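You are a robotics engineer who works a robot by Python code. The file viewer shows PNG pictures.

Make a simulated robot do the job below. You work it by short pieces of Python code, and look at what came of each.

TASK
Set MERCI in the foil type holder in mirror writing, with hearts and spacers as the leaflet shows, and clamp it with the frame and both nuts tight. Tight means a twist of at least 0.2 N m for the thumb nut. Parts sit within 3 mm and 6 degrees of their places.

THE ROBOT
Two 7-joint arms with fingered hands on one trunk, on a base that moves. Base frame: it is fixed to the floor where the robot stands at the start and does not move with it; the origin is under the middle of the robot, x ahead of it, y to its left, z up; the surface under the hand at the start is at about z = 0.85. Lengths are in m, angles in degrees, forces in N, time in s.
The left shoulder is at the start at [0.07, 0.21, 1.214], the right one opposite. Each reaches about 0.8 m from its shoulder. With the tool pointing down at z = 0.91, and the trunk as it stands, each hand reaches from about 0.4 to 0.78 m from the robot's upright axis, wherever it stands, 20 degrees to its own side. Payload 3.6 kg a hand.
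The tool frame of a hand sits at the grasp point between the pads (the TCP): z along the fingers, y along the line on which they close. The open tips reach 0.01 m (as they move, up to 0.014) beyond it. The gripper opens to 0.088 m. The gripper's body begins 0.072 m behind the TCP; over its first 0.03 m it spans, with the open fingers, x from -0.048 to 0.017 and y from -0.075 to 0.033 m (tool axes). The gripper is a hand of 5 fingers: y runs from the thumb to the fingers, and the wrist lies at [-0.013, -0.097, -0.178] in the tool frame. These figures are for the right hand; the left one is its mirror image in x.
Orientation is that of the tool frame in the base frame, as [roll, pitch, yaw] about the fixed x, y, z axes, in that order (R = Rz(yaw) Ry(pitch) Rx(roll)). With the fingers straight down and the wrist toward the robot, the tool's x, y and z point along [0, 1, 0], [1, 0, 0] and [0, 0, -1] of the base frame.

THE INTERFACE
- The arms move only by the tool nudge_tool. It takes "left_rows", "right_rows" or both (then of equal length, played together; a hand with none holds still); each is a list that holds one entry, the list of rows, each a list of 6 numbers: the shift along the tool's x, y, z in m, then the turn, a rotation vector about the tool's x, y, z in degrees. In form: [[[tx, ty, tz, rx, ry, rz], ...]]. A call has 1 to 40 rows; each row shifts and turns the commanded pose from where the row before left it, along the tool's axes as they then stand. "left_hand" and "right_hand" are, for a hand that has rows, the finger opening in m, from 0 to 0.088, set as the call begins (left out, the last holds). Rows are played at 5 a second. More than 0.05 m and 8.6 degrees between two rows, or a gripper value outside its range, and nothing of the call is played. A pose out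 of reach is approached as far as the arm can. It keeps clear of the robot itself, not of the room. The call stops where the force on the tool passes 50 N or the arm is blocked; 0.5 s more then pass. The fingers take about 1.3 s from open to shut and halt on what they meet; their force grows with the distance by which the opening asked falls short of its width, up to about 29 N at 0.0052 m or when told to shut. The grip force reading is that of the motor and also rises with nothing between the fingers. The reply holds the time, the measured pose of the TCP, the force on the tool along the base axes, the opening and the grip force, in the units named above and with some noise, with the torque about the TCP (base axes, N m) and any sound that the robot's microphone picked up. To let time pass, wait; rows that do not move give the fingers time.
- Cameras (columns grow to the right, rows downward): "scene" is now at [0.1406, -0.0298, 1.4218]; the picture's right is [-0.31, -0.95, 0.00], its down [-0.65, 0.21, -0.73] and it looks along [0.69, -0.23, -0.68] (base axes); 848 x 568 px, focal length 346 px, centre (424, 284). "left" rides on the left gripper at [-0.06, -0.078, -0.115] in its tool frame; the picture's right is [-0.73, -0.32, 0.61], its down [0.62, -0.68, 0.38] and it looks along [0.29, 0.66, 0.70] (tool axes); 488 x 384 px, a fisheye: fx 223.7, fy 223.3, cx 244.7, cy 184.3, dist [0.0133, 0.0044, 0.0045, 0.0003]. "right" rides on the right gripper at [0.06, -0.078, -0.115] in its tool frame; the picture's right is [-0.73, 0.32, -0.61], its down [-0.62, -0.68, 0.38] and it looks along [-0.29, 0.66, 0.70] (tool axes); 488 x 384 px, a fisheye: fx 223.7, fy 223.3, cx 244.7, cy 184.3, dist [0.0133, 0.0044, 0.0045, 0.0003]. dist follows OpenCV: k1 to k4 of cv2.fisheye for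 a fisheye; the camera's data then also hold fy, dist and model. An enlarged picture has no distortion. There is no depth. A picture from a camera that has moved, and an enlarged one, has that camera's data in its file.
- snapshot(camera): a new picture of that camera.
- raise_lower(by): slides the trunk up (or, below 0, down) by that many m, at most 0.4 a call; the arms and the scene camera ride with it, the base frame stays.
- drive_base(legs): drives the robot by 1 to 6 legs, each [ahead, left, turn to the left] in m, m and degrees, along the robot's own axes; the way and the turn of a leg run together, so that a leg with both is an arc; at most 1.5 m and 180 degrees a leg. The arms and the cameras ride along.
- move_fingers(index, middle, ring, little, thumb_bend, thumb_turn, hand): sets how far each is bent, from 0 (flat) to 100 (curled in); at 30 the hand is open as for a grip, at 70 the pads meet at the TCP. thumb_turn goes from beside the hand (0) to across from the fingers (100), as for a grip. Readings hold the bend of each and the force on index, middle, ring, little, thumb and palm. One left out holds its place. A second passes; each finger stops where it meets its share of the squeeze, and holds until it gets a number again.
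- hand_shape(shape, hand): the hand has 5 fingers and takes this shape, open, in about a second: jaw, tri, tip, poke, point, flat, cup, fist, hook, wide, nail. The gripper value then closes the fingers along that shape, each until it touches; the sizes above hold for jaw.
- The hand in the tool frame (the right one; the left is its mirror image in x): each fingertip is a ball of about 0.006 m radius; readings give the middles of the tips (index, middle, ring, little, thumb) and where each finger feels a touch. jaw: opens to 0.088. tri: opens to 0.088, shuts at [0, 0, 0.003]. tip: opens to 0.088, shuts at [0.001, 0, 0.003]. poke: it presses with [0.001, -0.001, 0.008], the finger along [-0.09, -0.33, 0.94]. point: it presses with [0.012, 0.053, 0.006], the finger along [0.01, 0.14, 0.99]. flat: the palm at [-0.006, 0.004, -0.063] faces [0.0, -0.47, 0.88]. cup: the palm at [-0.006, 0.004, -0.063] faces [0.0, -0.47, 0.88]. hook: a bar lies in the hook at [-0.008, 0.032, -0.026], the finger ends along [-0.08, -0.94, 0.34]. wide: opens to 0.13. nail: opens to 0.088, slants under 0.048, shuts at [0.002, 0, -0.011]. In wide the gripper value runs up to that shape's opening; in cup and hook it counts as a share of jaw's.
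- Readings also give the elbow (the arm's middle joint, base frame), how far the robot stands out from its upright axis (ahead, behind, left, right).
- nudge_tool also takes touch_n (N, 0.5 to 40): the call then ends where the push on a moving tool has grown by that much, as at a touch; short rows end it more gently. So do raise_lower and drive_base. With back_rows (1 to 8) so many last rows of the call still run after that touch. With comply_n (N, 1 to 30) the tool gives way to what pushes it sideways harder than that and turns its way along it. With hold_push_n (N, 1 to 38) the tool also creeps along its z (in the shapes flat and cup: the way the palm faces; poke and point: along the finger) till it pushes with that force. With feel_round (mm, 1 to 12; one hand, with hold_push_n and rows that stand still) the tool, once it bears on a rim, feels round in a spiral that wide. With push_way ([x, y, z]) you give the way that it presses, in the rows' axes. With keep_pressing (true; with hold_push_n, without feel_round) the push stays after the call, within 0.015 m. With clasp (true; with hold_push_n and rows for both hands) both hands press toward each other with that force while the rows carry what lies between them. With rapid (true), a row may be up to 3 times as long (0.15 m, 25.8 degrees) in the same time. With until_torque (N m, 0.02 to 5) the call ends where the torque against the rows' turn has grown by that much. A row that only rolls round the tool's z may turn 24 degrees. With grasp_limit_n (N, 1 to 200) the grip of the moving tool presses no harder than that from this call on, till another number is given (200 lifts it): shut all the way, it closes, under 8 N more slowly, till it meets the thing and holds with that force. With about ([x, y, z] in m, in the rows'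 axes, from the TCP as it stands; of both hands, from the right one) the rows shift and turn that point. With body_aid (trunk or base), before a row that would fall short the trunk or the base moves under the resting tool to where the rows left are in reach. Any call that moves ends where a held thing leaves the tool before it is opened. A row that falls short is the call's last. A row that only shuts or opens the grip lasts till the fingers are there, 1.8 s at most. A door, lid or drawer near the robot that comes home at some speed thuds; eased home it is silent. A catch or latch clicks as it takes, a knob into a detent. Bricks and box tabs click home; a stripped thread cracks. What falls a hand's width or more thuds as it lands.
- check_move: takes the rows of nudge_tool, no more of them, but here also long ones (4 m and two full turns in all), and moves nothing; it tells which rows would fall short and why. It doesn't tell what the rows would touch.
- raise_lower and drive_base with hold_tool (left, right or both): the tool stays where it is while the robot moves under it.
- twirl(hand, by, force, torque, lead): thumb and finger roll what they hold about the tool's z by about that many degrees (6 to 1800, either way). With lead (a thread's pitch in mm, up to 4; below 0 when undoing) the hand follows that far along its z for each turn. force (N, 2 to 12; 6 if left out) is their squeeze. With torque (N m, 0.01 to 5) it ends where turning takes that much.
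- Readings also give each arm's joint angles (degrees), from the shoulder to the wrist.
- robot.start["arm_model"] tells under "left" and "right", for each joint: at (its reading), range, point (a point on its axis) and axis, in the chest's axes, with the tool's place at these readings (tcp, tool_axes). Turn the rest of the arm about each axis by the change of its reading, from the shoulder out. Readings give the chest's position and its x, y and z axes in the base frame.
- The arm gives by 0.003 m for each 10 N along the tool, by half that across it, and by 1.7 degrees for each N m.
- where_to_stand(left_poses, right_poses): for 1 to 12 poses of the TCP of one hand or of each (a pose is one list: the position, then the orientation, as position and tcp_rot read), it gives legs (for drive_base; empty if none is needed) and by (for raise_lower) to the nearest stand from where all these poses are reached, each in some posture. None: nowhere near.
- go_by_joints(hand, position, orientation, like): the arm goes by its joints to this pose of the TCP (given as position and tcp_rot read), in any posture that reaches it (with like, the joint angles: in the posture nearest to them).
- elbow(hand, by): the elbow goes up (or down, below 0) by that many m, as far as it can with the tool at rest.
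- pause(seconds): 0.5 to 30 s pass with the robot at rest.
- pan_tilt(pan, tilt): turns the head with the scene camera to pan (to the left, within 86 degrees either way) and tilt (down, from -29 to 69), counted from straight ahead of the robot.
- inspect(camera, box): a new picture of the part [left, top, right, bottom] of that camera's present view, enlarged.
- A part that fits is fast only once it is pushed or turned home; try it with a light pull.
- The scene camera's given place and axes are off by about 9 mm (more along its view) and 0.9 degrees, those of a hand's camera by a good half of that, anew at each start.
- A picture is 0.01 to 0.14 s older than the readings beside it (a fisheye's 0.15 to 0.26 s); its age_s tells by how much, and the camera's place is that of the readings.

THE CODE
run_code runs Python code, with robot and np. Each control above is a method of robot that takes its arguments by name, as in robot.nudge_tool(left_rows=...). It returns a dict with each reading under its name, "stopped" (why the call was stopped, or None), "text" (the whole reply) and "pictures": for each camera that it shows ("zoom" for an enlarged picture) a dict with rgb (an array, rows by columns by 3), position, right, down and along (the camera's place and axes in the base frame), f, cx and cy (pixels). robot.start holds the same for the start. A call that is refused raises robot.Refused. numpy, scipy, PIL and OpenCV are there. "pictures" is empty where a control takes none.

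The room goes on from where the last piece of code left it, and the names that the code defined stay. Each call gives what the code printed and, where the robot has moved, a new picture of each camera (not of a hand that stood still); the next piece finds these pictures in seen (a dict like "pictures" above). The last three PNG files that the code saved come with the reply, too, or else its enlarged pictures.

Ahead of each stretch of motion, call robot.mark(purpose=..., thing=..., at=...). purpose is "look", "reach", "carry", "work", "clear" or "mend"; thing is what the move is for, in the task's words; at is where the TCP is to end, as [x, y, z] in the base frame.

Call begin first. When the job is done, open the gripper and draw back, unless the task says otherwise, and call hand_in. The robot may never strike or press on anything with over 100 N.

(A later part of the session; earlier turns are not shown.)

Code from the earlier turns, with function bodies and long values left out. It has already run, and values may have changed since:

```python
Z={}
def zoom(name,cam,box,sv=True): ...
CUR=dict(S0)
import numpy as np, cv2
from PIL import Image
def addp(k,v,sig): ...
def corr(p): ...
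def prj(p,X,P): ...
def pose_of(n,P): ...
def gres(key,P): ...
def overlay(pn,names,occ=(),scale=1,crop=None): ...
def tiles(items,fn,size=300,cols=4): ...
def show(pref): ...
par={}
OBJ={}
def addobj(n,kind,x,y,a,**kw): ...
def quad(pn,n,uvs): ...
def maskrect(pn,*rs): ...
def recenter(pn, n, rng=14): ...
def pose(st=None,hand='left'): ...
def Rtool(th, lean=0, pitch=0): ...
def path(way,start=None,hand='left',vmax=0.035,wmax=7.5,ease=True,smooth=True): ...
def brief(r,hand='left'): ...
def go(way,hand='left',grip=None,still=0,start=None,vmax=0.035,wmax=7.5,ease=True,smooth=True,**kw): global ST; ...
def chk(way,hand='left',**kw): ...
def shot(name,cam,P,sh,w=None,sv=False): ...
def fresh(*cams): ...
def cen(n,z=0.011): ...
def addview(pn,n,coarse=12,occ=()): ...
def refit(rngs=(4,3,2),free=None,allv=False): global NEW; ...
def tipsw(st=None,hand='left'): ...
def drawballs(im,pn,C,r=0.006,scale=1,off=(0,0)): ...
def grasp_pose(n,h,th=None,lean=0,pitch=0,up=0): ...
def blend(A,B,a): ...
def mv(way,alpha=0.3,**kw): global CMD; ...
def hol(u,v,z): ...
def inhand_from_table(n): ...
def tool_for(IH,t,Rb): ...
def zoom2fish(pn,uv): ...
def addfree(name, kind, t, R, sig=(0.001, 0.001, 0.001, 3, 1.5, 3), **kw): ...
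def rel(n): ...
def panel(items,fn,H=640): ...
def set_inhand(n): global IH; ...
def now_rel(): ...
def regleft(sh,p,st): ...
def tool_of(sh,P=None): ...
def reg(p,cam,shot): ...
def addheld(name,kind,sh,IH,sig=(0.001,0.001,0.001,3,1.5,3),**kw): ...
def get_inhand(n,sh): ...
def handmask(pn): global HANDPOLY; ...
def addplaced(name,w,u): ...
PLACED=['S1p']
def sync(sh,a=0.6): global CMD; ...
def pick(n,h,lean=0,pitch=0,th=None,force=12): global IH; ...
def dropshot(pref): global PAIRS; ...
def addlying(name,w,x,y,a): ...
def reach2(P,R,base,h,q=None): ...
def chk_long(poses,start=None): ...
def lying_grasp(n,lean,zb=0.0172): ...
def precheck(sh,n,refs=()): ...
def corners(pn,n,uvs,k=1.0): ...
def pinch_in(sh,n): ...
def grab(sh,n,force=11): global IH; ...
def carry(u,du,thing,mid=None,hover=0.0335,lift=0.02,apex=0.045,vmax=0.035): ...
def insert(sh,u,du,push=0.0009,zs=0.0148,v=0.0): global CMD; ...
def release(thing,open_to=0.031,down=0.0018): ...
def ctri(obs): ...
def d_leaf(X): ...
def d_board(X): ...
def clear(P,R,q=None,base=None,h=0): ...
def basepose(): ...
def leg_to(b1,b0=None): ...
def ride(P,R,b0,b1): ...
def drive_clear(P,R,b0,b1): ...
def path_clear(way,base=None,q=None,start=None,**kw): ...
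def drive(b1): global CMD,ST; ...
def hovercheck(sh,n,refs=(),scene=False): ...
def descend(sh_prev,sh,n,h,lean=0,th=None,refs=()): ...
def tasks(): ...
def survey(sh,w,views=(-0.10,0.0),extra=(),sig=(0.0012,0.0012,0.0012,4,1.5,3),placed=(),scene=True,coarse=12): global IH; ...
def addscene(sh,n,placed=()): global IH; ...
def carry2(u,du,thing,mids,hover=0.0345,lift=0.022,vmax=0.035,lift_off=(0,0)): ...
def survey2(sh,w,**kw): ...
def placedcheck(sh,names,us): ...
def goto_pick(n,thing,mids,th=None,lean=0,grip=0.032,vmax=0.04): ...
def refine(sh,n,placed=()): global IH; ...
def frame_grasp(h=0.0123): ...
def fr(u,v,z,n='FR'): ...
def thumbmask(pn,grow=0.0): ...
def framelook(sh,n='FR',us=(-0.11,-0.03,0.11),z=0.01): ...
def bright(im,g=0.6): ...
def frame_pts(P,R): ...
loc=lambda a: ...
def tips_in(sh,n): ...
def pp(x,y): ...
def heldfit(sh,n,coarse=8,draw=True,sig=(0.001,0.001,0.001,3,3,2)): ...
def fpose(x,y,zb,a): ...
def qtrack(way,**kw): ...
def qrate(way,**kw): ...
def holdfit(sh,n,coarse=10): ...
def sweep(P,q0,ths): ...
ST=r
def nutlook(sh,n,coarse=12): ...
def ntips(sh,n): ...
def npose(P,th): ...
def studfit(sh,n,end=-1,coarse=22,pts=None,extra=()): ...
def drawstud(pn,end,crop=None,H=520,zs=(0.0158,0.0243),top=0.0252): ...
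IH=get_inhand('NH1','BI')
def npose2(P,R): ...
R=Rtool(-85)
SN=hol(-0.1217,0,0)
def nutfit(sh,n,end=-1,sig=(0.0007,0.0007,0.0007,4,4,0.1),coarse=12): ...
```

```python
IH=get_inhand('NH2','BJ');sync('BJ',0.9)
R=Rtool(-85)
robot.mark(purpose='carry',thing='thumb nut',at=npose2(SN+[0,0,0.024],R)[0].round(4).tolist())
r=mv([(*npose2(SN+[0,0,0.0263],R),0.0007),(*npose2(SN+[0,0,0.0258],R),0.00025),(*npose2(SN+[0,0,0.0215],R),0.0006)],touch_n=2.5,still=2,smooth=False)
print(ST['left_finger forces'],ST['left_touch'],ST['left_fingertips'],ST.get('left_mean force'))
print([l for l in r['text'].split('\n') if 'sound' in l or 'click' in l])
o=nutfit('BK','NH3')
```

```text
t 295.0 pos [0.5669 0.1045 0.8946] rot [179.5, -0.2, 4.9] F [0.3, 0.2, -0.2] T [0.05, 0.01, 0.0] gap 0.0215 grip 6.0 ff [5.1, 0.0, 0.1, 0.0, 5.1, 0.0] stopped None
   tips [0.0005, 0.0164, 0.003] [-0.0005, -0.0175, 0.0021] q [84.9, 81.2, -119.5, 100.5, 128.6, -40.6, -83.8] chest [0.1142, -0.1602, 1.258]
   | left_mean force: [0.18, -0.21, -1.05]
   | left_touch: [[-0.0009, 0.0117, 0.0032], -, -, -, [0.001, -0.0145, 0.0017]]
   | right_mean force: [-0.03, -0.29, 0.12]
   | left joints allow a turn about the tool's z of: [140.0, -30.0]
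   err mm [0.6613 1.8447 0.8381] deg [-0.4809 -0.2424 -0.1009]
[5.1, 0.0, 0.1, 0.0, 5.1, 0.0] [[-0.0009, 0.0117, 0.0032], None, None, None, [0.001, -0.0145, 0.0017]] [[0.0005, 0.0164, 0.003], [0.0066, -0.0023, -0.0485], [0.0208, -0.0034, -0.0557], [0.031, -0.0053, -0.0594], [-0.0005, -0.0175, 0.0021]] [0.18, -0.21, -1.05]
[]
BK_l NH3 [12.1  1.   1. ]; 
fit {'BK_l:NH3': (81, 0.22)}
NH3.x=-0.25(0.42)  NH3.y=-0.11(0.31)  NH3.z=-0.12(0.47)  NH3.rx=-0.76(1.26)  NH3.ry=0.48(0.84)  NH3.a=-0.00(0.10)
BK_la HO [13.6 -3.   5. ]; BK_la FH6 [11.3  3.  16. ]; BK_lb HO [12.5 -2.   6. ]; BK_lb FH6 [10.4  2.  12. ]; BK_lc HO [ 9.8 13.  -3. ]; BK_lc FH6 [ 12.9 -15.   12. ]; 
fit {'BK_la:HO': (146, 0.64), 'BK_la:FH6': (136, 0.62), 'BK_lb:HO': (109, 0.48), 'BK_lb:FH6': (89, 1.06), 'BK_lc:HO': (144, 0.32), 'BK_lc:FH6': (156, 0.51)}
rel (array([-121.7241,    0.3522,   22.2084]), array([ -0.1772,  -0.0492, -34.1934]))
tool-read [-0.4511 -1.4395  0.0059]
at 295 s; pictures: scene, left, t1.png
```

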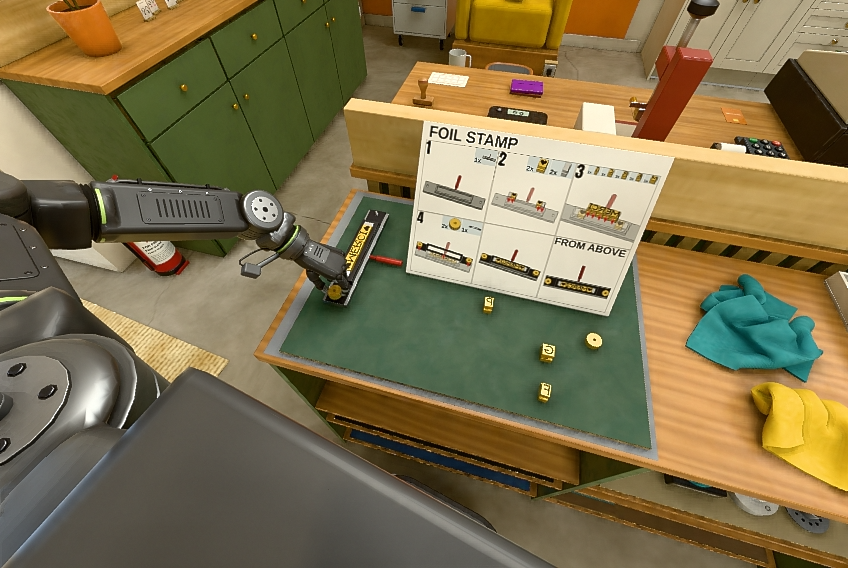

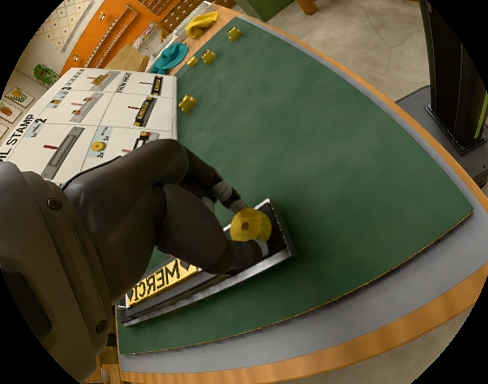

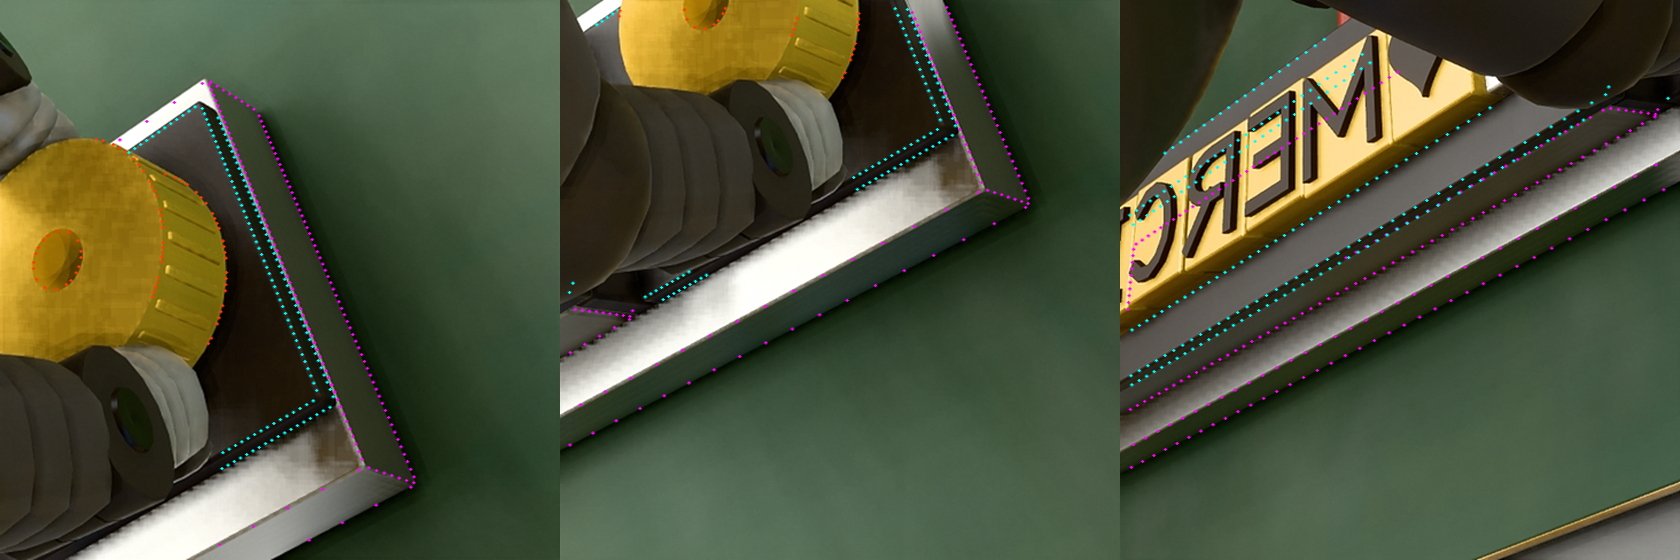

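```python
IH=get_inhand('NH3','BK');sync('BK',0.9)
robot.mark(purpose='carry',thing='thumb nut',at=npose2(SN+[0,0,0.019],R)[0].round(4).tolist())
r=mv([(*npose2(SN+[0,0.0001,0.0155],R),0.0008)],touch_n=2.5,still=2,smooth=False)
print(ST['left_finger forces'],ST['left_touch'],ST['left_fingertips'],ST.get('left_mean force'))
print([l for l in r['text'].split('\n') if 'sound' in l or 'click' in l])
o=nutfit('BL','NH4')
```

```text
t 296.7 pos [0.5657 0.103  0.8922] rot [180.0, -0.1, 4.9] F [0.2, 0.4, 1.2] T [-0.05, -0.03, 0.02] gap 0.0212 grip 6.4 ff [5.1, 0.0, 0.0, 0.1, 5.6, 0.0] stopped stopped in row 6 (left hand): the force on the tool changed by as much as was asked; the commanded pose now lies on the row's line, as far along as the tool got
   tips [0.0005, 0.0164, 0.003] [-0.0005, -0.0175, 0.0021] q [84.8, 80.9, -119.6, 100.5, 127.8, -40.5, -82.9] chest [0.1141, -0.1601, 1.258]
   | left_touch: [[-0.0005, 0.0121, 0.0035], -, -, -, [0.0007, -0.0135, 0.0018]]
   | left joints allow a turn about the tool's z of: [140.0, -30.0]
   | stopped in row 6 (left hand): the force on the tool changed by as much as was asked; the commanded pose now lies on the row's line, as far along as the tool got
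   err mm [-0.8104  0.2997  4.3116] deg [ 0.0086 -0.0996 -0.1   ]
[5.1, 0.0, 0.0, 0.1, 5.6, 0.0] [[-0.0005, 0.0121, 0.0035], None, None, None, [0.0007, -0.0135, 0.0018]] [[0.0005, 0.0164, 0.003], [0.0066, -0.0023, -0.0485], [0.0208, -0.0034, -0.0557], [0.031, -0.0053, -0.0594], [-0.0005, -0.0175, 0.0021]] None
[]
BL_l NH4 [12. -3.  0.]; 
fit {'BL_l:NH4': (82, 0.25)}
NH4.x=0.15(0.42)  NH4.y=0.01(0.31)  NH4.z=0.23(0.47)  NH4.rx=-0.34(1.33)  NH4.ry=0.02(0.80)  NH4.a=-0.00(0.10)
BL_la HO [13.8 -2.  -5. ]; BL_la FH6 [11.4  1.  -7. ]; BL_lb HO [12.2 -2.  -4. ]; BL_lb FH6 [10.8  4.   0. ]; BL_lc HO [  9.  19. -12.]; BL_lc FH6 [13.1 -3.  -1. ]; 
fit {'BL_la:HO': (149, 0.39), 'BL_la:FH6': (140, 0.98), 'BL_lb:HO': (105, 0.52), 'BL_lb:FH6': (77, 0.9), 'BL_lc:HO': (149, 0.36), 'BL_lc:FH6': (152, 0.46)}
rel (array([-121.4753,   -0.2486,   20.4041]), array([  0.1256,  -0.3834, -34.1707]))
tool-read [ 0.8813 -0.5983  0.362 ]
at 297 s; pictures: scene, t1.png
```

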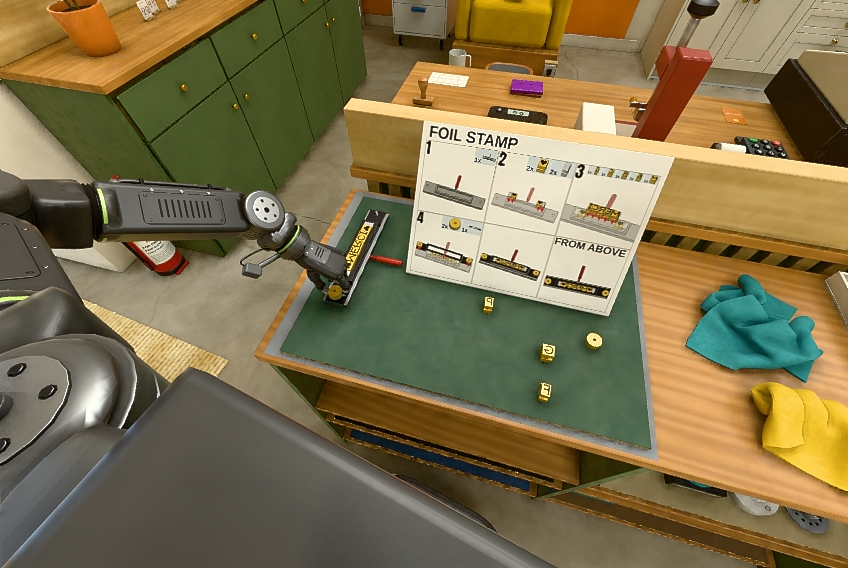

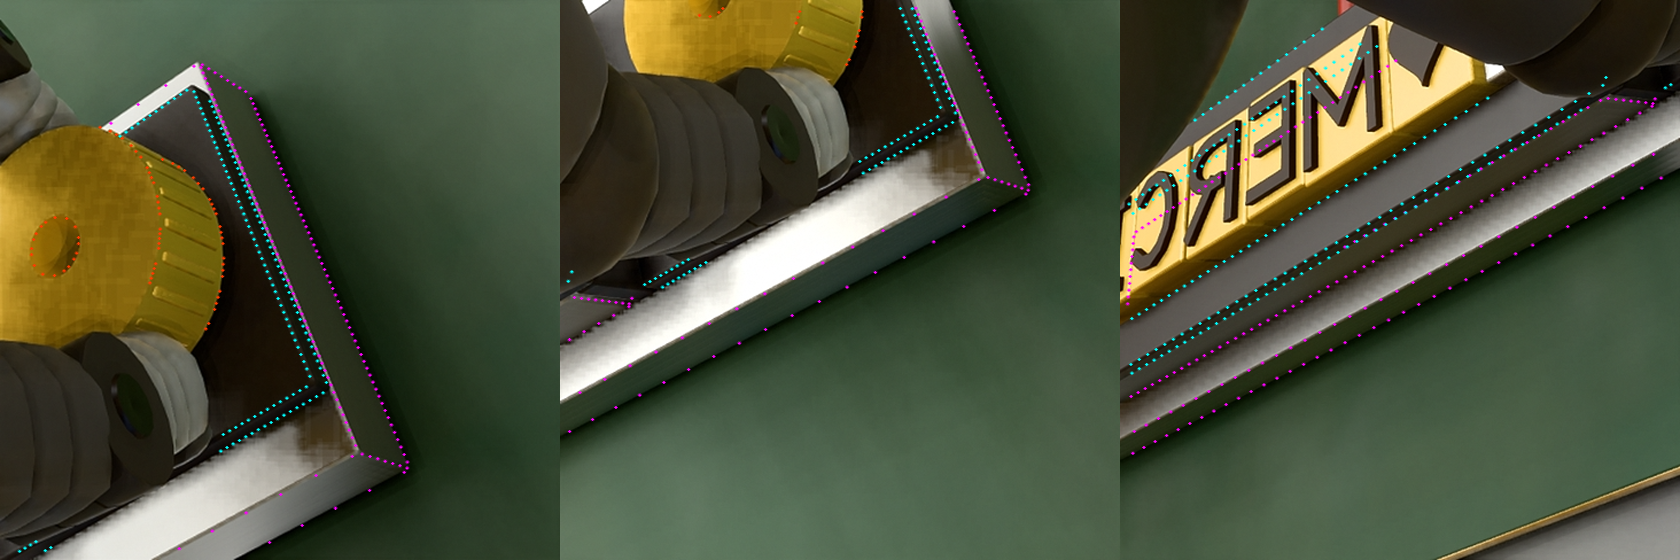

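```python
robot.mark(purpose='work',thing='thumb nut',at=(pose()[0]-[0,0,0.0044]).round(4).tolist())
r=robot.twirl(hand='left',by=360,force=6,torque=0.3,lead=1.0);ST=r;CMD=pose()
print('\n'.join(l for l in r['text'].split('\n') if not l.startswith(('right','chest','head','stands','robot','trunk'))))
def onstud(name,end,z):
    def par_(P,end=end,z=z):
        t,Rh=pose_of('HO',P);return t+Rh@np.array([end*0.1217,0,z]),Rh
    OBJ[name]=dict(kind='nut',parent=par_)
    for k,s in zip(['x','y','z','rx','ry','a'],(0.0002,0.0002,0.003,1,1,0.1)): addp(name+'.'+k,0,s)
def nutz(sh,n,end,z,coarse=16):
    fresh('left','scene');regleft(sh,CUR['left'],ST);onstud(n,end,z)
    out=studfit(sh,n,end);pn=nutlook(sh,n,coarse);refit(rngs=(6,4,2),free=lambda a:a.startswith((n+'.',sh+'_')));print('rel',rel(n));ntips(sh,n)
    panel([(pn,[n],None),(out[0],['HO','FH6',n],None),(out[1],['HO','FH6',n],None)],'t1.png',H=560)
nutz('BM','NS1',-1,0.0194)
```

```text
clock: 319.1
left_position: [0.5671, 0.103, 0.8908]
left_tcp_rot: [180.0, -0.1, 4.8]
left_wrist_force: [-0.2, -0.5, -0.1]
left_wrist_torque: [0.01, 0.01, 0.0]
left_finger_gap: 0.03
left_grasp_force: 0.1
left_shape: tip
left_bend: [56.0, 95.0, 97.0, 98.0, 56.0, 100.0]
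left_finger forces: [0.0, 0.0, 0.1, 0.1, 0.0, 0.1]
left_fingertips: [[-0.0005, 0.0212, 0.0039], [0.0071, -0.002, -0.043], [0.0212, -0.0053, -0.0498], [0.0306, -0.0063, -0.0538], [0.0005, -0.0224, 0.0024]]
left_joint angles: [84.7, 80.9, -119.6, 100.4, 127.9, -40.4, -83.1]
left_elbow: [0.3543, 0.308, 1.2378]
fingers rolled: 359.0
strokes: 11
BM_la HO [13.5 -2.   0. ]; BM_la FH6 [10.4  2.   0. ]; BM_lb HO [13.9 -1.   2. ]; BM_lb FH6 [10.1  5.   7. ]; BM_lc HO [  9.7  22.  -11. ]; BM_lc FH6 [13.4 -4.   3. ]; 
fit {'BM_la:HO': (147, 0.34), 'BM_la:FH6': (125, 0.99), 'BM_lb:HO': (86, 0.46), 'BM_lb:FH6': (51, 0.88), 'BM_lc:HO': (135, 0.35), 'BM_lc:FH6': (145, 0.5)}
rel (array([-121.7,   -0. ,   19.4]), array([ 0.,  0., -0.]))
tool-read [-0.6376 -0.2252  1.034 ]
BM_l NS1 [11. -1.  1.]; 
fit {'BM_l:NS1': (112, 0.21)}
rel (array([-121.6759,    0.0072,   19.4281]), array([ 0.1403, -0.0923,  0.    ]))
tips from nut base, tool axes [[-0.6, 22.1, -9.0], [0.4, -21.5, -10.5]] mid [-0.05  0.33 -9.79] tool-read [-0.65 -0.22  1.04]
at 319 s; pictures: scene, left, t1.png
```

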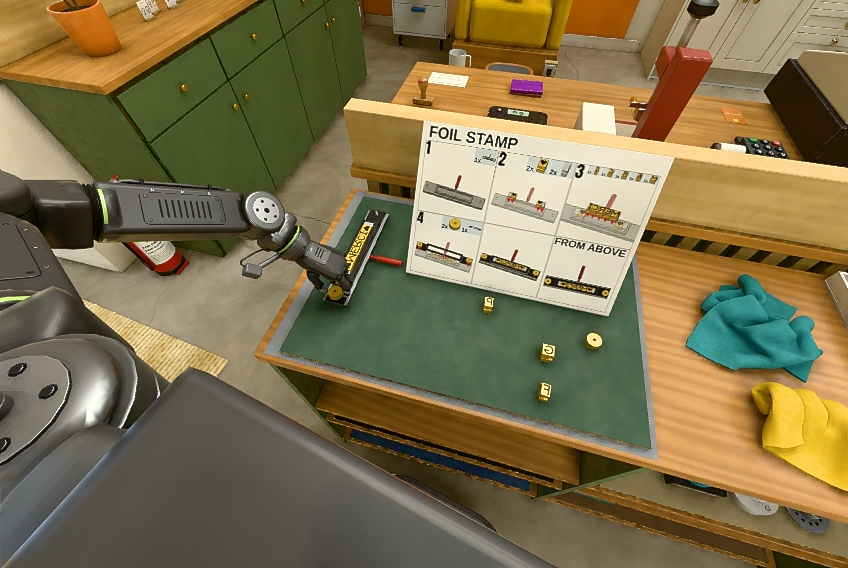

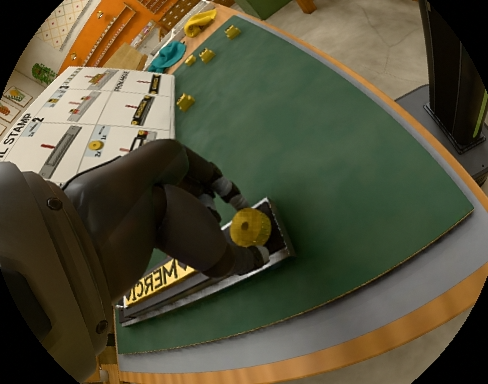

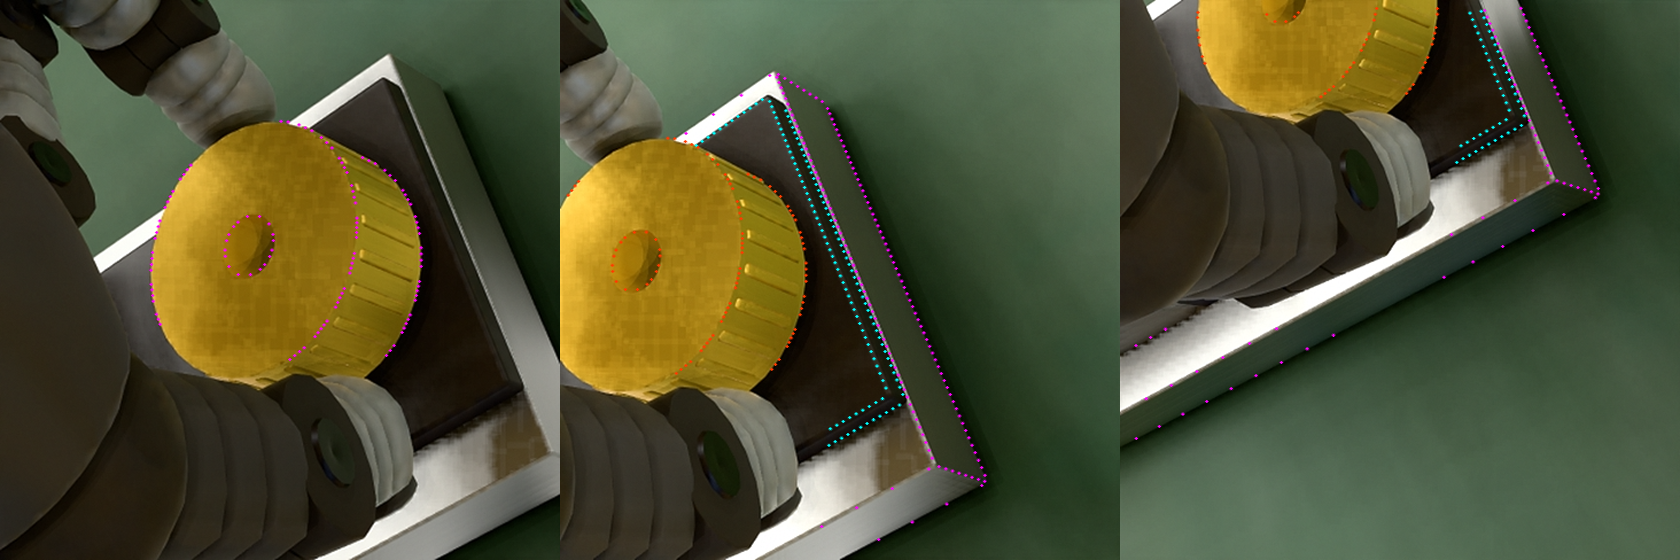

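```python
def tw(by=1800,torque=0.3,force=6,lead=1.0):
    global ST,CMD
    r=robot.twirl(hand='left',by=by,force=force,torque=torque,lead=lead);ST=r;CMD=pose()
    print('\n'.join(l for l in r['text'].split('\n') if not l.startswith(('right','chest','head','stands','robot','trunk','left_elbow','left_bend','left_shape'))));print('stopped:',r['stopped']);return r
robot.mark(purpose='work',thing='thumb nut',at=(pose()[0]-[0,0,0.0034]).round(4).tolist())
r=tw()
nutz('BN','NS2',-1,0.0167)
```

```text
clock: 409.0
left_position: [0.5683, 0.1161, 0.8909]
left_tcp_rot: [179.1, 0.9, -118.8]
left_wrist_force: [-1.4, -0.1, 0.2]
left_mean force: [0.22, 0.67, -0.06]
left_wrist_torque: [0.0, -0.02, -0.02]
left_finger_gap: 0.0477
left_grasp_force: 0.1
left_finger forces: [0.0, 0.0, 0.1, 0.0, 1.3, 0.0]
left_fingertips: [[0.0003, 0.0295, 0.0037], [0.0068, -0.0029, -0.0393], [0.0213, -0.005, -0.0475], [0.0312, -0.0075, -0.0512], [-0.0004, -0.0298, 0.0028]]
left_touch: [-, -, -, -, [-0.0029, -0.0365, 0.0045]]
left_joint angles: [98.3, 46.3, -141.8, 89.4, 110.1, -81.0, -165.5]
fingers rolled: 1124.0
strokes: 30
stopped: None
BN_la HO [ 8. 16. 14.]; BN_la FH6 [10.7  5.   9. ]; BN_lb HO [ 5.7 16.  13. ]; BN_lb FH6 [11.3  5.   9. ]; BN_lc HO [12.1  9.  15. ]; BN_lc FH6 not seen

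fit {'BN_la:HO': (16, 0.36), 'BN_la:FH6': (114, 0.41), 'BN_lb:HO': (25, 0.57), 'BN_lb:FH6': (145, 0.42)}
rel (array([-121.7,   -0. ,   16.7]), array([ 0.,  0., -0.]))
tool-read [-1.4087  0.3291  0.1576]
BN_l NS2 [14.6  2.   2. ]; 
fit {'BN_l:NS2': (67, 0.35)}
rel (array([-121.6929,   -0.0956,   16.1088]), array([-0.0705, -0.4603, -0.0001]))
tips from nut base, tool axes [[-11.4, 35.5, -11.5], [-12.1, -23.8, -12.4]] mid [-11.76   5.84 -11.96] tool-read [-1.4   0.34  0.17]
at 409 s; pictures: scene, left, t1.png
```

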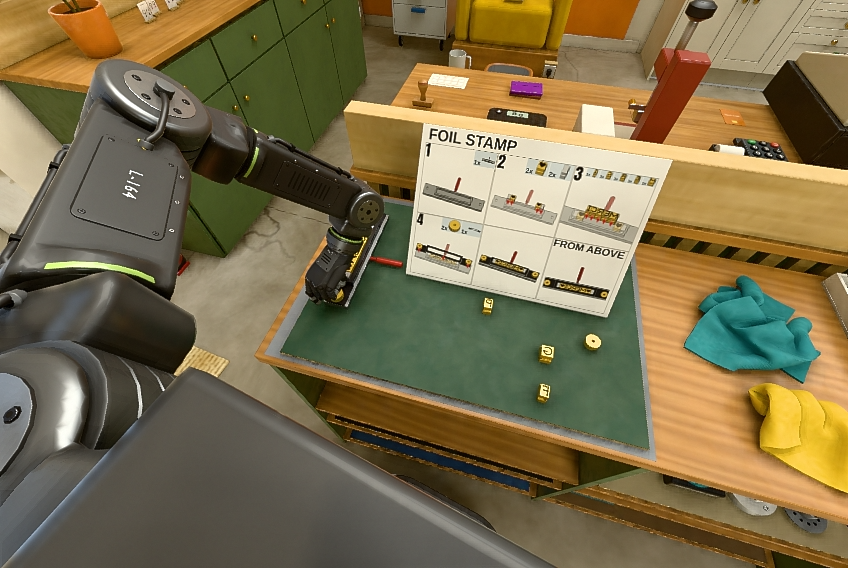

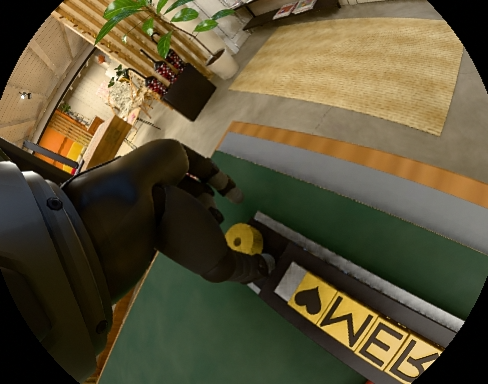

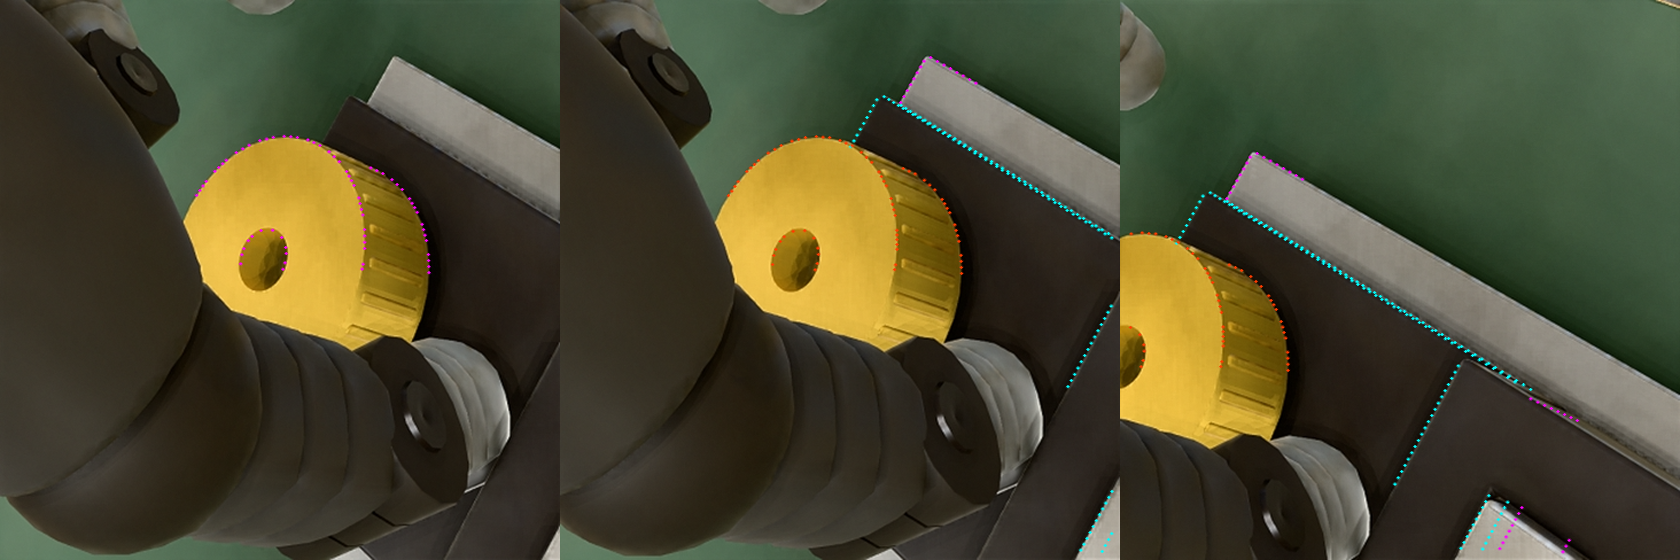

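```python
print(r['text']);print({k:v for k,v in r.items() if k not in('text','pictures') and not k.startswith(('left_','right_'))})
zs=zoom('scene',[300,190,420,320]) if False else robot.inspect(camera='scene',box=[290,190,420,320])
Image.fromarray(zs['pictures']['zoom']['rgb']).save('t2.png')
zl=robot.inspect(camera='left',box=[200,170,480,384]);Image.fromarray(zl['pictures']['zoom']['rgb']).save('t3.png')
```

```text
clock: 409.0
left_position: [0.5683, 0.1161, 0.8909]
left_tcp_rot: [179.1, 0.9, -118.8]
left_wrist_force: [-1.4, -0.1, 0.2]
left_mean force: [0.22, 0.67, -0.06]
left_wrist_torque: [0.0, -0.02, -0.02]
left_finger_gap: 0.0477
left_grasp_force: 0.1
left_shape: tip
left_bend: [48.0, 93.0, 95.0, 96.0, 49.0, 100.0]
left_finger forces: [0.0, 0.0, 0.1, 0.0, 1.3, 0.0]
left_fingertips: [[0.0003, 0.0295, 0.0037], [0.0068, -0.0029, -0.0393], [0.0213, -0.005, -0.0475], [0.0312, -0.0075, -0.0512], [-0.0004, -0.0298, 0.0028]]
left_touch: [-, -, -, -, [-0.0029, -0.0365, 0.0045]]
left_joint angles: [98.3, 46.3, -141.8, 89.4, 110.1, -81.0, -165.5]
left_elbow: [0.4875, 0.1905, 1.2739]
right_position: [0.4907, -0.5767, 1.2028]
right_tcp_rot: [-179.8, 0.0, 78.2]
right_wrist_force: [-0.1, 0.1, -0.5]
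right_mean force: [0.09, -0.1, -0.08]
right_wrist_torque: [-0.04, 0.01, 0.0]
right_finger_gap: 0.0878
right_grasp_force: 0.1
right_shape: jaw
right_bend: [30.0, 30.0, 30.0, 30.0, 30.0, 97.0]
right_finger forces: [0.1, 0.1, 0.1, 0.0, 0.1, 0.1]
right_fingertips: [[0.0053, 0.0493, 0.0023], [-0.0096, 0.0501, 0.0029], [-0.0235, 0.0503, -0.0003], [-0.0363, 0.0481, -0.0171], [0.0002, -0.0498, 0.0008]]
right_joint angles: [-2.5, 112.7, 13.9, 122.8, 90.5, -57.5, 43.2]
right_elbow: [0.1112, -0.6587, 1.3842]
trunk travel left (down, up): [-0.797, 0.143]
robot x, y, heading: [0.1116, -0.1592, -12.0]
stands out: [0.543, 0.267, 0.497, 0.568]
chest position: [0.1135, -0.1612, 1.2638]
chest axes: [[0.9791, -0.2035, -0.0021], [0.2035, 0.9791, 0.0002], [0.002, -0.0006, 1.0]]
head pan, tilt: [25.1, 55.1]
fingers rolled: 1124.0
strokes: 30
{'stopped': None, 'clock': 409.0, 'trunk travel left (down, up)': [-0.797, 0.143], 'robot x, y, heading': [0.1116, -0.1592, -12.0], 'stands out': [0.543, 0.267, 0.497, 0.568], 'chest position': [0.1135, -0.1612, 1.2638], 'chest axes': [[0.9791, -0.2035, -0.0021], [0.2035, 0.9791, 0.0002], [0.002, -0.0006, 1.0]], 'head pan, tilt': [25.1, 55.1], 'fingers rolled': 1124.0, 'strokes': 30}
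at 409 s; pictures: t2.png, t3.png
```

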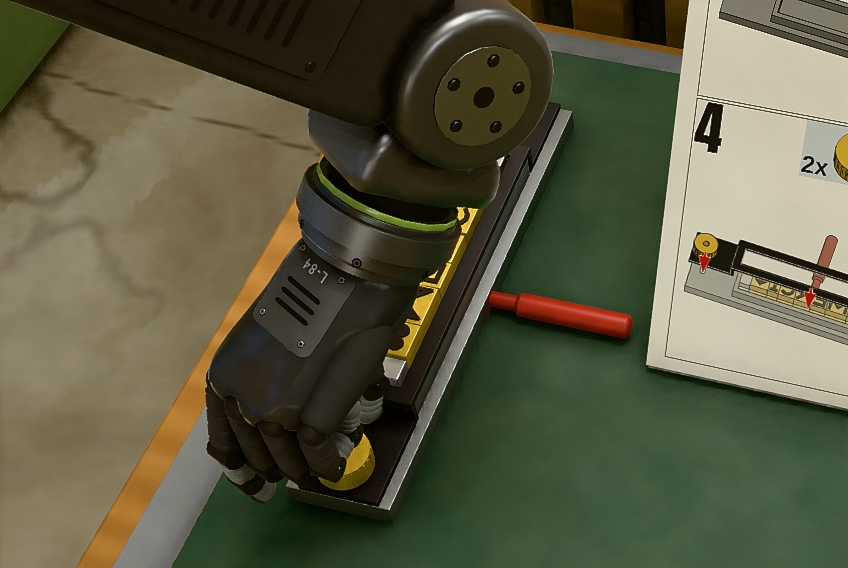

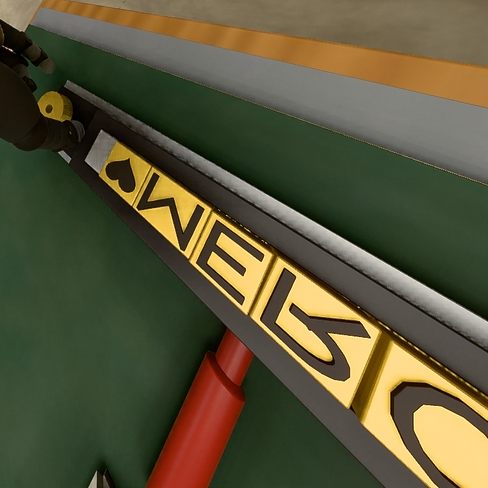

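```python
print(robot.check_move(left_rows=[[[0,0,0,0,0,0]]])['text'])
P,R=pose();print((P+np.array(ST['left_fingertips'])@R.T).round(4))
CMD=pose();sync('BN',0.7)
NT=np.array([-0.0002,-0.0006,0.003])
def npinch(end,zn,th,h=0.0097):
    R=Rtool(th);return hol(end*0.1217,0,zn+h)-R@NT,R
Pn,Rn=npinch(-1,0.0161,-72)
way=[(CMD[0]+[-0.001,-0.002,0.007],Rtool(-204)),(Pn+[0,0.004,0.017],Rtool(-185)),(Pn+[0,0,0.018],Rtool(-140)),(Pn+[0,0,0.012],Rtool(-100)),(Pn,Rn)]
rows=path_clear(way);qtrack(way)
print(robot.check_move(left_rows=[np.array(rows).tolist()])['text'])
```

```text
every row is in reach
left fingertips at the last pose, as now bent (base frame): [[0.542, 0.13, 0.887], [0.568, 0.108, 0.929], [0.564, 0.094, 0.937], [0.56, 0.084, 0.942], [0.595, 0.101, 0.887]]
[[0.5423 0.1301 0.8877]
 [0.5678 0.1079 0.93  ]
 [0.5627 0.094  0.938 ]
 [0.5602 0.0841 0.9415]
 [0.5946 0.1022 0.8876]]
rows 20 min leaflet/board/mat [ 94 211  42] ik err 0 q end [ 104.   80. -145.  104.  131.  -26.  -75.]
[ 101.   46. -145.   89.  114.  -79. -165.] 0.0
[ 101.   47. -145.   88.  119.  -79. -161.] 0.0
[ 101.   48. -144.   87.  122.  -79. -158.] 0.0
[ 100.   49. -143.   86.  125.  -78. -154.] 0.0
[ 100.   51. -143.   85.  128.  -77. -150.] 0.0
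[ 100.   52. -142.   84.  131.  -76. -146.] 0.0
[ 100.   54. -142.   84.  134.  -74. -142.] 0.0
[ 100.   56. -142.   84.  136.  -72. -138.] 0.0
[ 101.   58. -142.   85.  138.  -70. -134.] 0.0
[ 101.   60. -142.   86.  140.  -67. -130.] 0.0
[ 102.   62. -143.   87.  141.  -64. -125.] 0.0
[ 102.   64. -143.   88.  142.  -60. -121.] 0.0
[ 103.   66. -144.   90.  143.  -57. -116.] 0.0
[ 104.   68. -145.   92.  143.  -52. -112.] 0.0
[ 104.   71. -145.   94.  143.  -48. -107.] 0.0
[ 105.   73. -145.   96.  142.  -44. -101.] 0.0
[ 105.   76. -145.   98.  140.  -39.  -94.] 0.0
[ 105.   78. -145.  101.  137.  -34.  -87.] 0.0
[ 104.   80. -145.  103.  133.  -29.  -79.] 0.1
[ 104.   80. -145.  104.  131.  -26.  -75.] 0.0
every row is in reach
left fingertips at the last pose, as now bent (base frame): [[0.577, 0.074, 0.884], [0.573, 0.108, 0.927], [0.586, 0.115, 0.935], [0.595, 0.119, 0.94], [0.559, 0.131, 0.885]]
at 409 s; pictures: scene
```

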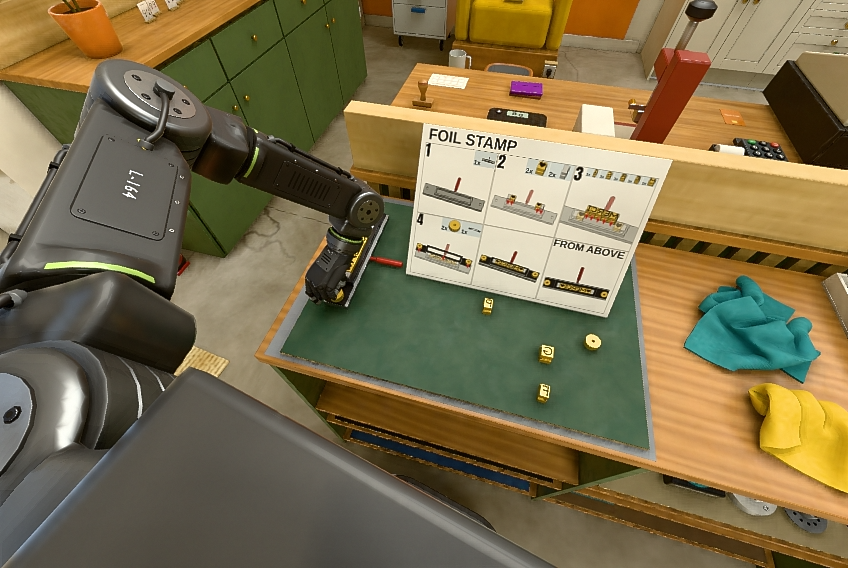

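```python
Pn,Rn=npinch(-1,0.0161,-78)
way[-1]=(Pn,Rn,0.005);way[-2]=(Pn+[0,0,0.013],Rtool(-100))
robot.mark(purpose='reach',thing='thumb nut',at=Pn.round(4).tolist())
r=mv(way,grip=0.040,still=4,wmax=8)
nutz('BO','NS3',-1,0.0161)
```

```text
t 413.5 pos [0.5674 0.1024 0.888 ] rot [179.7, -0.1, 12.0] F [0.0, -1.2, -0.1] T [0.01, 0.04, -0.03] gap 0.0404 grip 0.0 ff [0.0, 0.0, 0.1, 0.0, 0.0, 0.1] stopped None
   tips [-0.0006, 0.0262, 0.0028] [0.0, -0.0275, 0.0022] q [86.6, 81.4, -123.7, 101.8, 127.8, -33.9, -78.3] chest [0.114, -0.159, 1.2622]
   | left_mean force: [-0.13, -0.06, -0.27]
   | right_mean force: [0.01, -0.09, -0.12]
   | left joints allow a turn about the tool's z of: [150.0, -20.0]
   err mm [ 0.6635 -0.7698 -0.2679] deg [-0.2727 -0.1602 -0.0003]
BO_la HO [13.8 -6.  -5. ]; BO_la FH6 [ 10.9  -6.  -22. ]; BO_lb HO [14. -5. -4.]; BO_lb FH6 [10.7 -1.  -4. ]; BO_lc HO [  8.8 -17.   20. ]; BO_lc FH6 [13.8  4.  -4. ]; 
fit {'BO_la:HO': (146, 0.39), 'BO_la:FH6': (123, 1.3), 'BO_lb:HO': (75, 0.35), 'BO_lb:FH6': (49, 1.31), 'BO_lc:HO': (138, 0.44), 'BO_lc:FH6': (122, 0.55)}
rel (array([-121.7,   -0. ,   16.1]), array([ 0.,  0., -0.]))
tool-read [ 0.0397  0.292  -0.3489]
BO_l NS3 [12.6 -3.  -3. ]; 
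fit {'BO_l:NS3': (127, 0.24)}
rel (array([-121.684 ,   -0.0491,   16.5586]), array([ 0.3449, -0.3584,  0.0011]))
tips from nut base, tool axes [[0.2, 27.4, -8.9], [0.8, -26.3, -9.5]] mid [ 0.5   0.53 -9.18] tool-read [ 0.01  0.33 -0.29]
at 414 s; pictures: scene, left, t1.png
```

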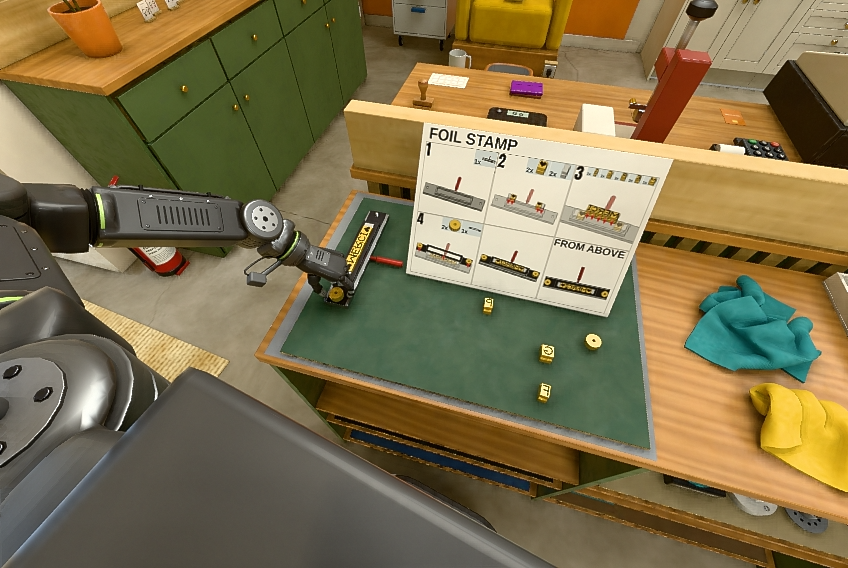

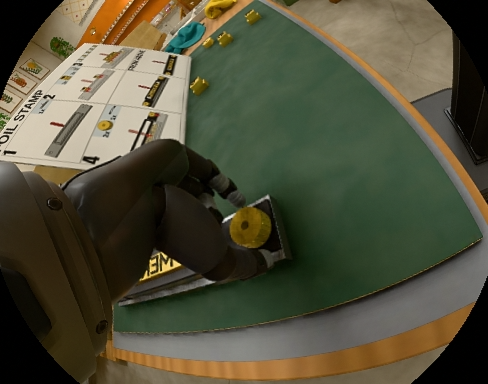

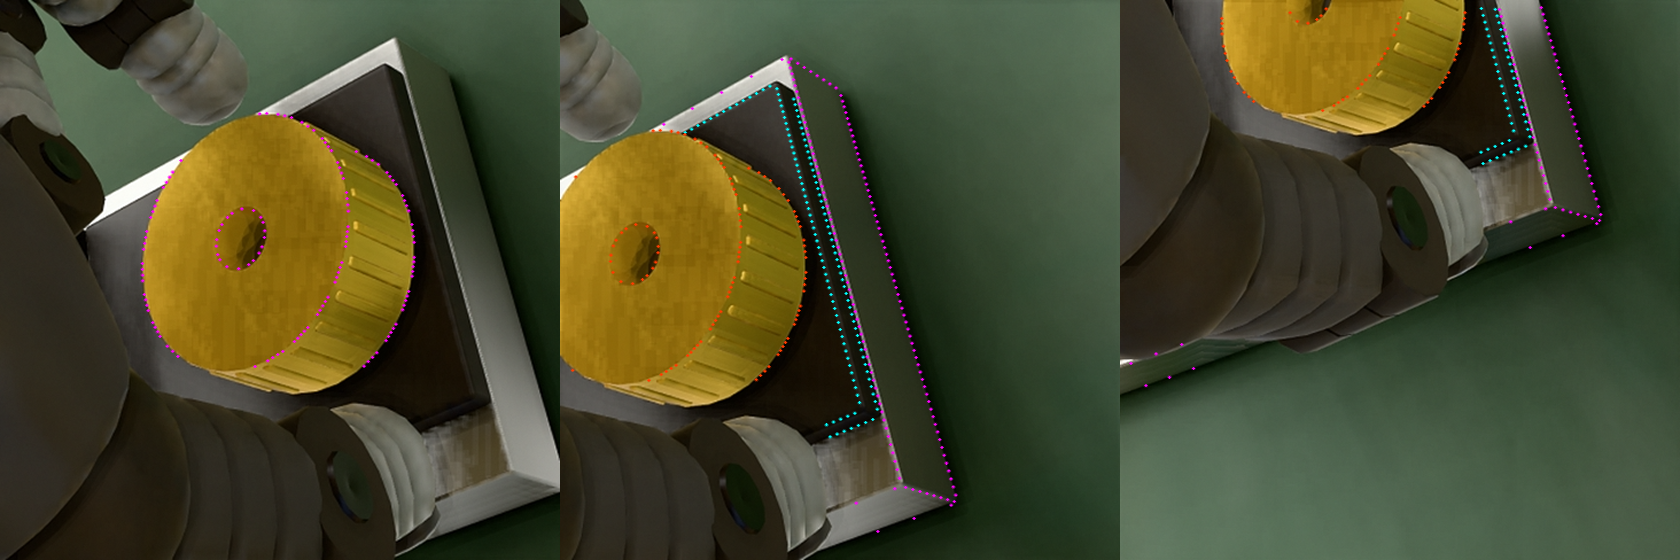

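```python
robot.mark(purpose='work',thing='thumb nut',at=(pose()[0]-[0,0,0.0005]).round(4).tolist())
r=robot.twirl(hand='left',by=330,force=8,lead=1.0);ST=r;CMD=pose()
print('\n'.join(l for l in r['text'].split('\n') if not l.startswith(('right','chest','head','stands','robot','trunk','left_elbow','left_bend','left_shape'))));print('stopped:',r['stopped'])
nutz('BP','NS4',-1,0.016)
```

```text
clock: 440.6
left_position: [0.5681, 0.1017, 0.8876]
left_tcp_rot: [179.7, -0.1, 11.9]
left_wrist_force: [0.2, 0.4, 0.2]
left_mean force: [0.16, -0.42, 0.04]
left_wrist_torque: [-0.04, -0.03, 0.04]
left_finger_gap: 0.0345
left_grasp_force: 0.1
left_finger forces: [0.0, 0.1, 0.0, 0.0, 0.0, 0.1]
left_fingertips: [[-0.0001, 0.0213, 0.0027], [0.0073, -0.0023, -0.0398], [0.0211, -0.0052, -0.046], [0.0304, -0.008, -0.0519], [0.0017, -0.0239, 0.0017]]
left_joint angles: [86.4, 81.4, -123.7, 101.7, 128.0, -33.8, -78.5]
fingers rolled: 327.0
strokes: 12
stopped: None
BP_la HO [13.8 -9.  -8. ]; BP_la FH6 [11.3 -5.  -8. ]; BP_lb HO [14.2 -9.  -8. ]; BP_lb FH6 [10.9 -4.  -4. ]; BP_lc HO [  8.8 -21.    2. ]; BP_lc FH6 [13.1 -2.  -5. ]; 
fit {'BP_la:HO': (147, 0.37), 'BP_la:FH6': (125, 1.45), 'BP_lb:HO': (77, 0.64), 'BP_lb:FH6': (46, 0.99), 'BP_lc:HO': (140, 0.47), 'BP_lc:FH6': (123, 0.63)}
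rel (array([-121.7,   -0. ,   16. ]), array([ 0.,  0., -0.]))
tool-read [-0.7023  0.8797 -0.657 ]
BP_l NS4 [12.2 -4.  -3. ]; 
fit {'BP_l:NS4': (124, 0.26)}
rel (array([-121.6737,   -0.0533,   16.5455]), array([ 0.4807, -0.4356,  0.0019]))
tips from nut base, tool axes [[0.6, 22.6, -8.3], [2.4, -22.6, -9.3]] mid [ 1.51 -0.04 -8.79] tool-read [-0.74  0.92 -0.59]
at 441 s; pictures: scene, left, t1.png
```

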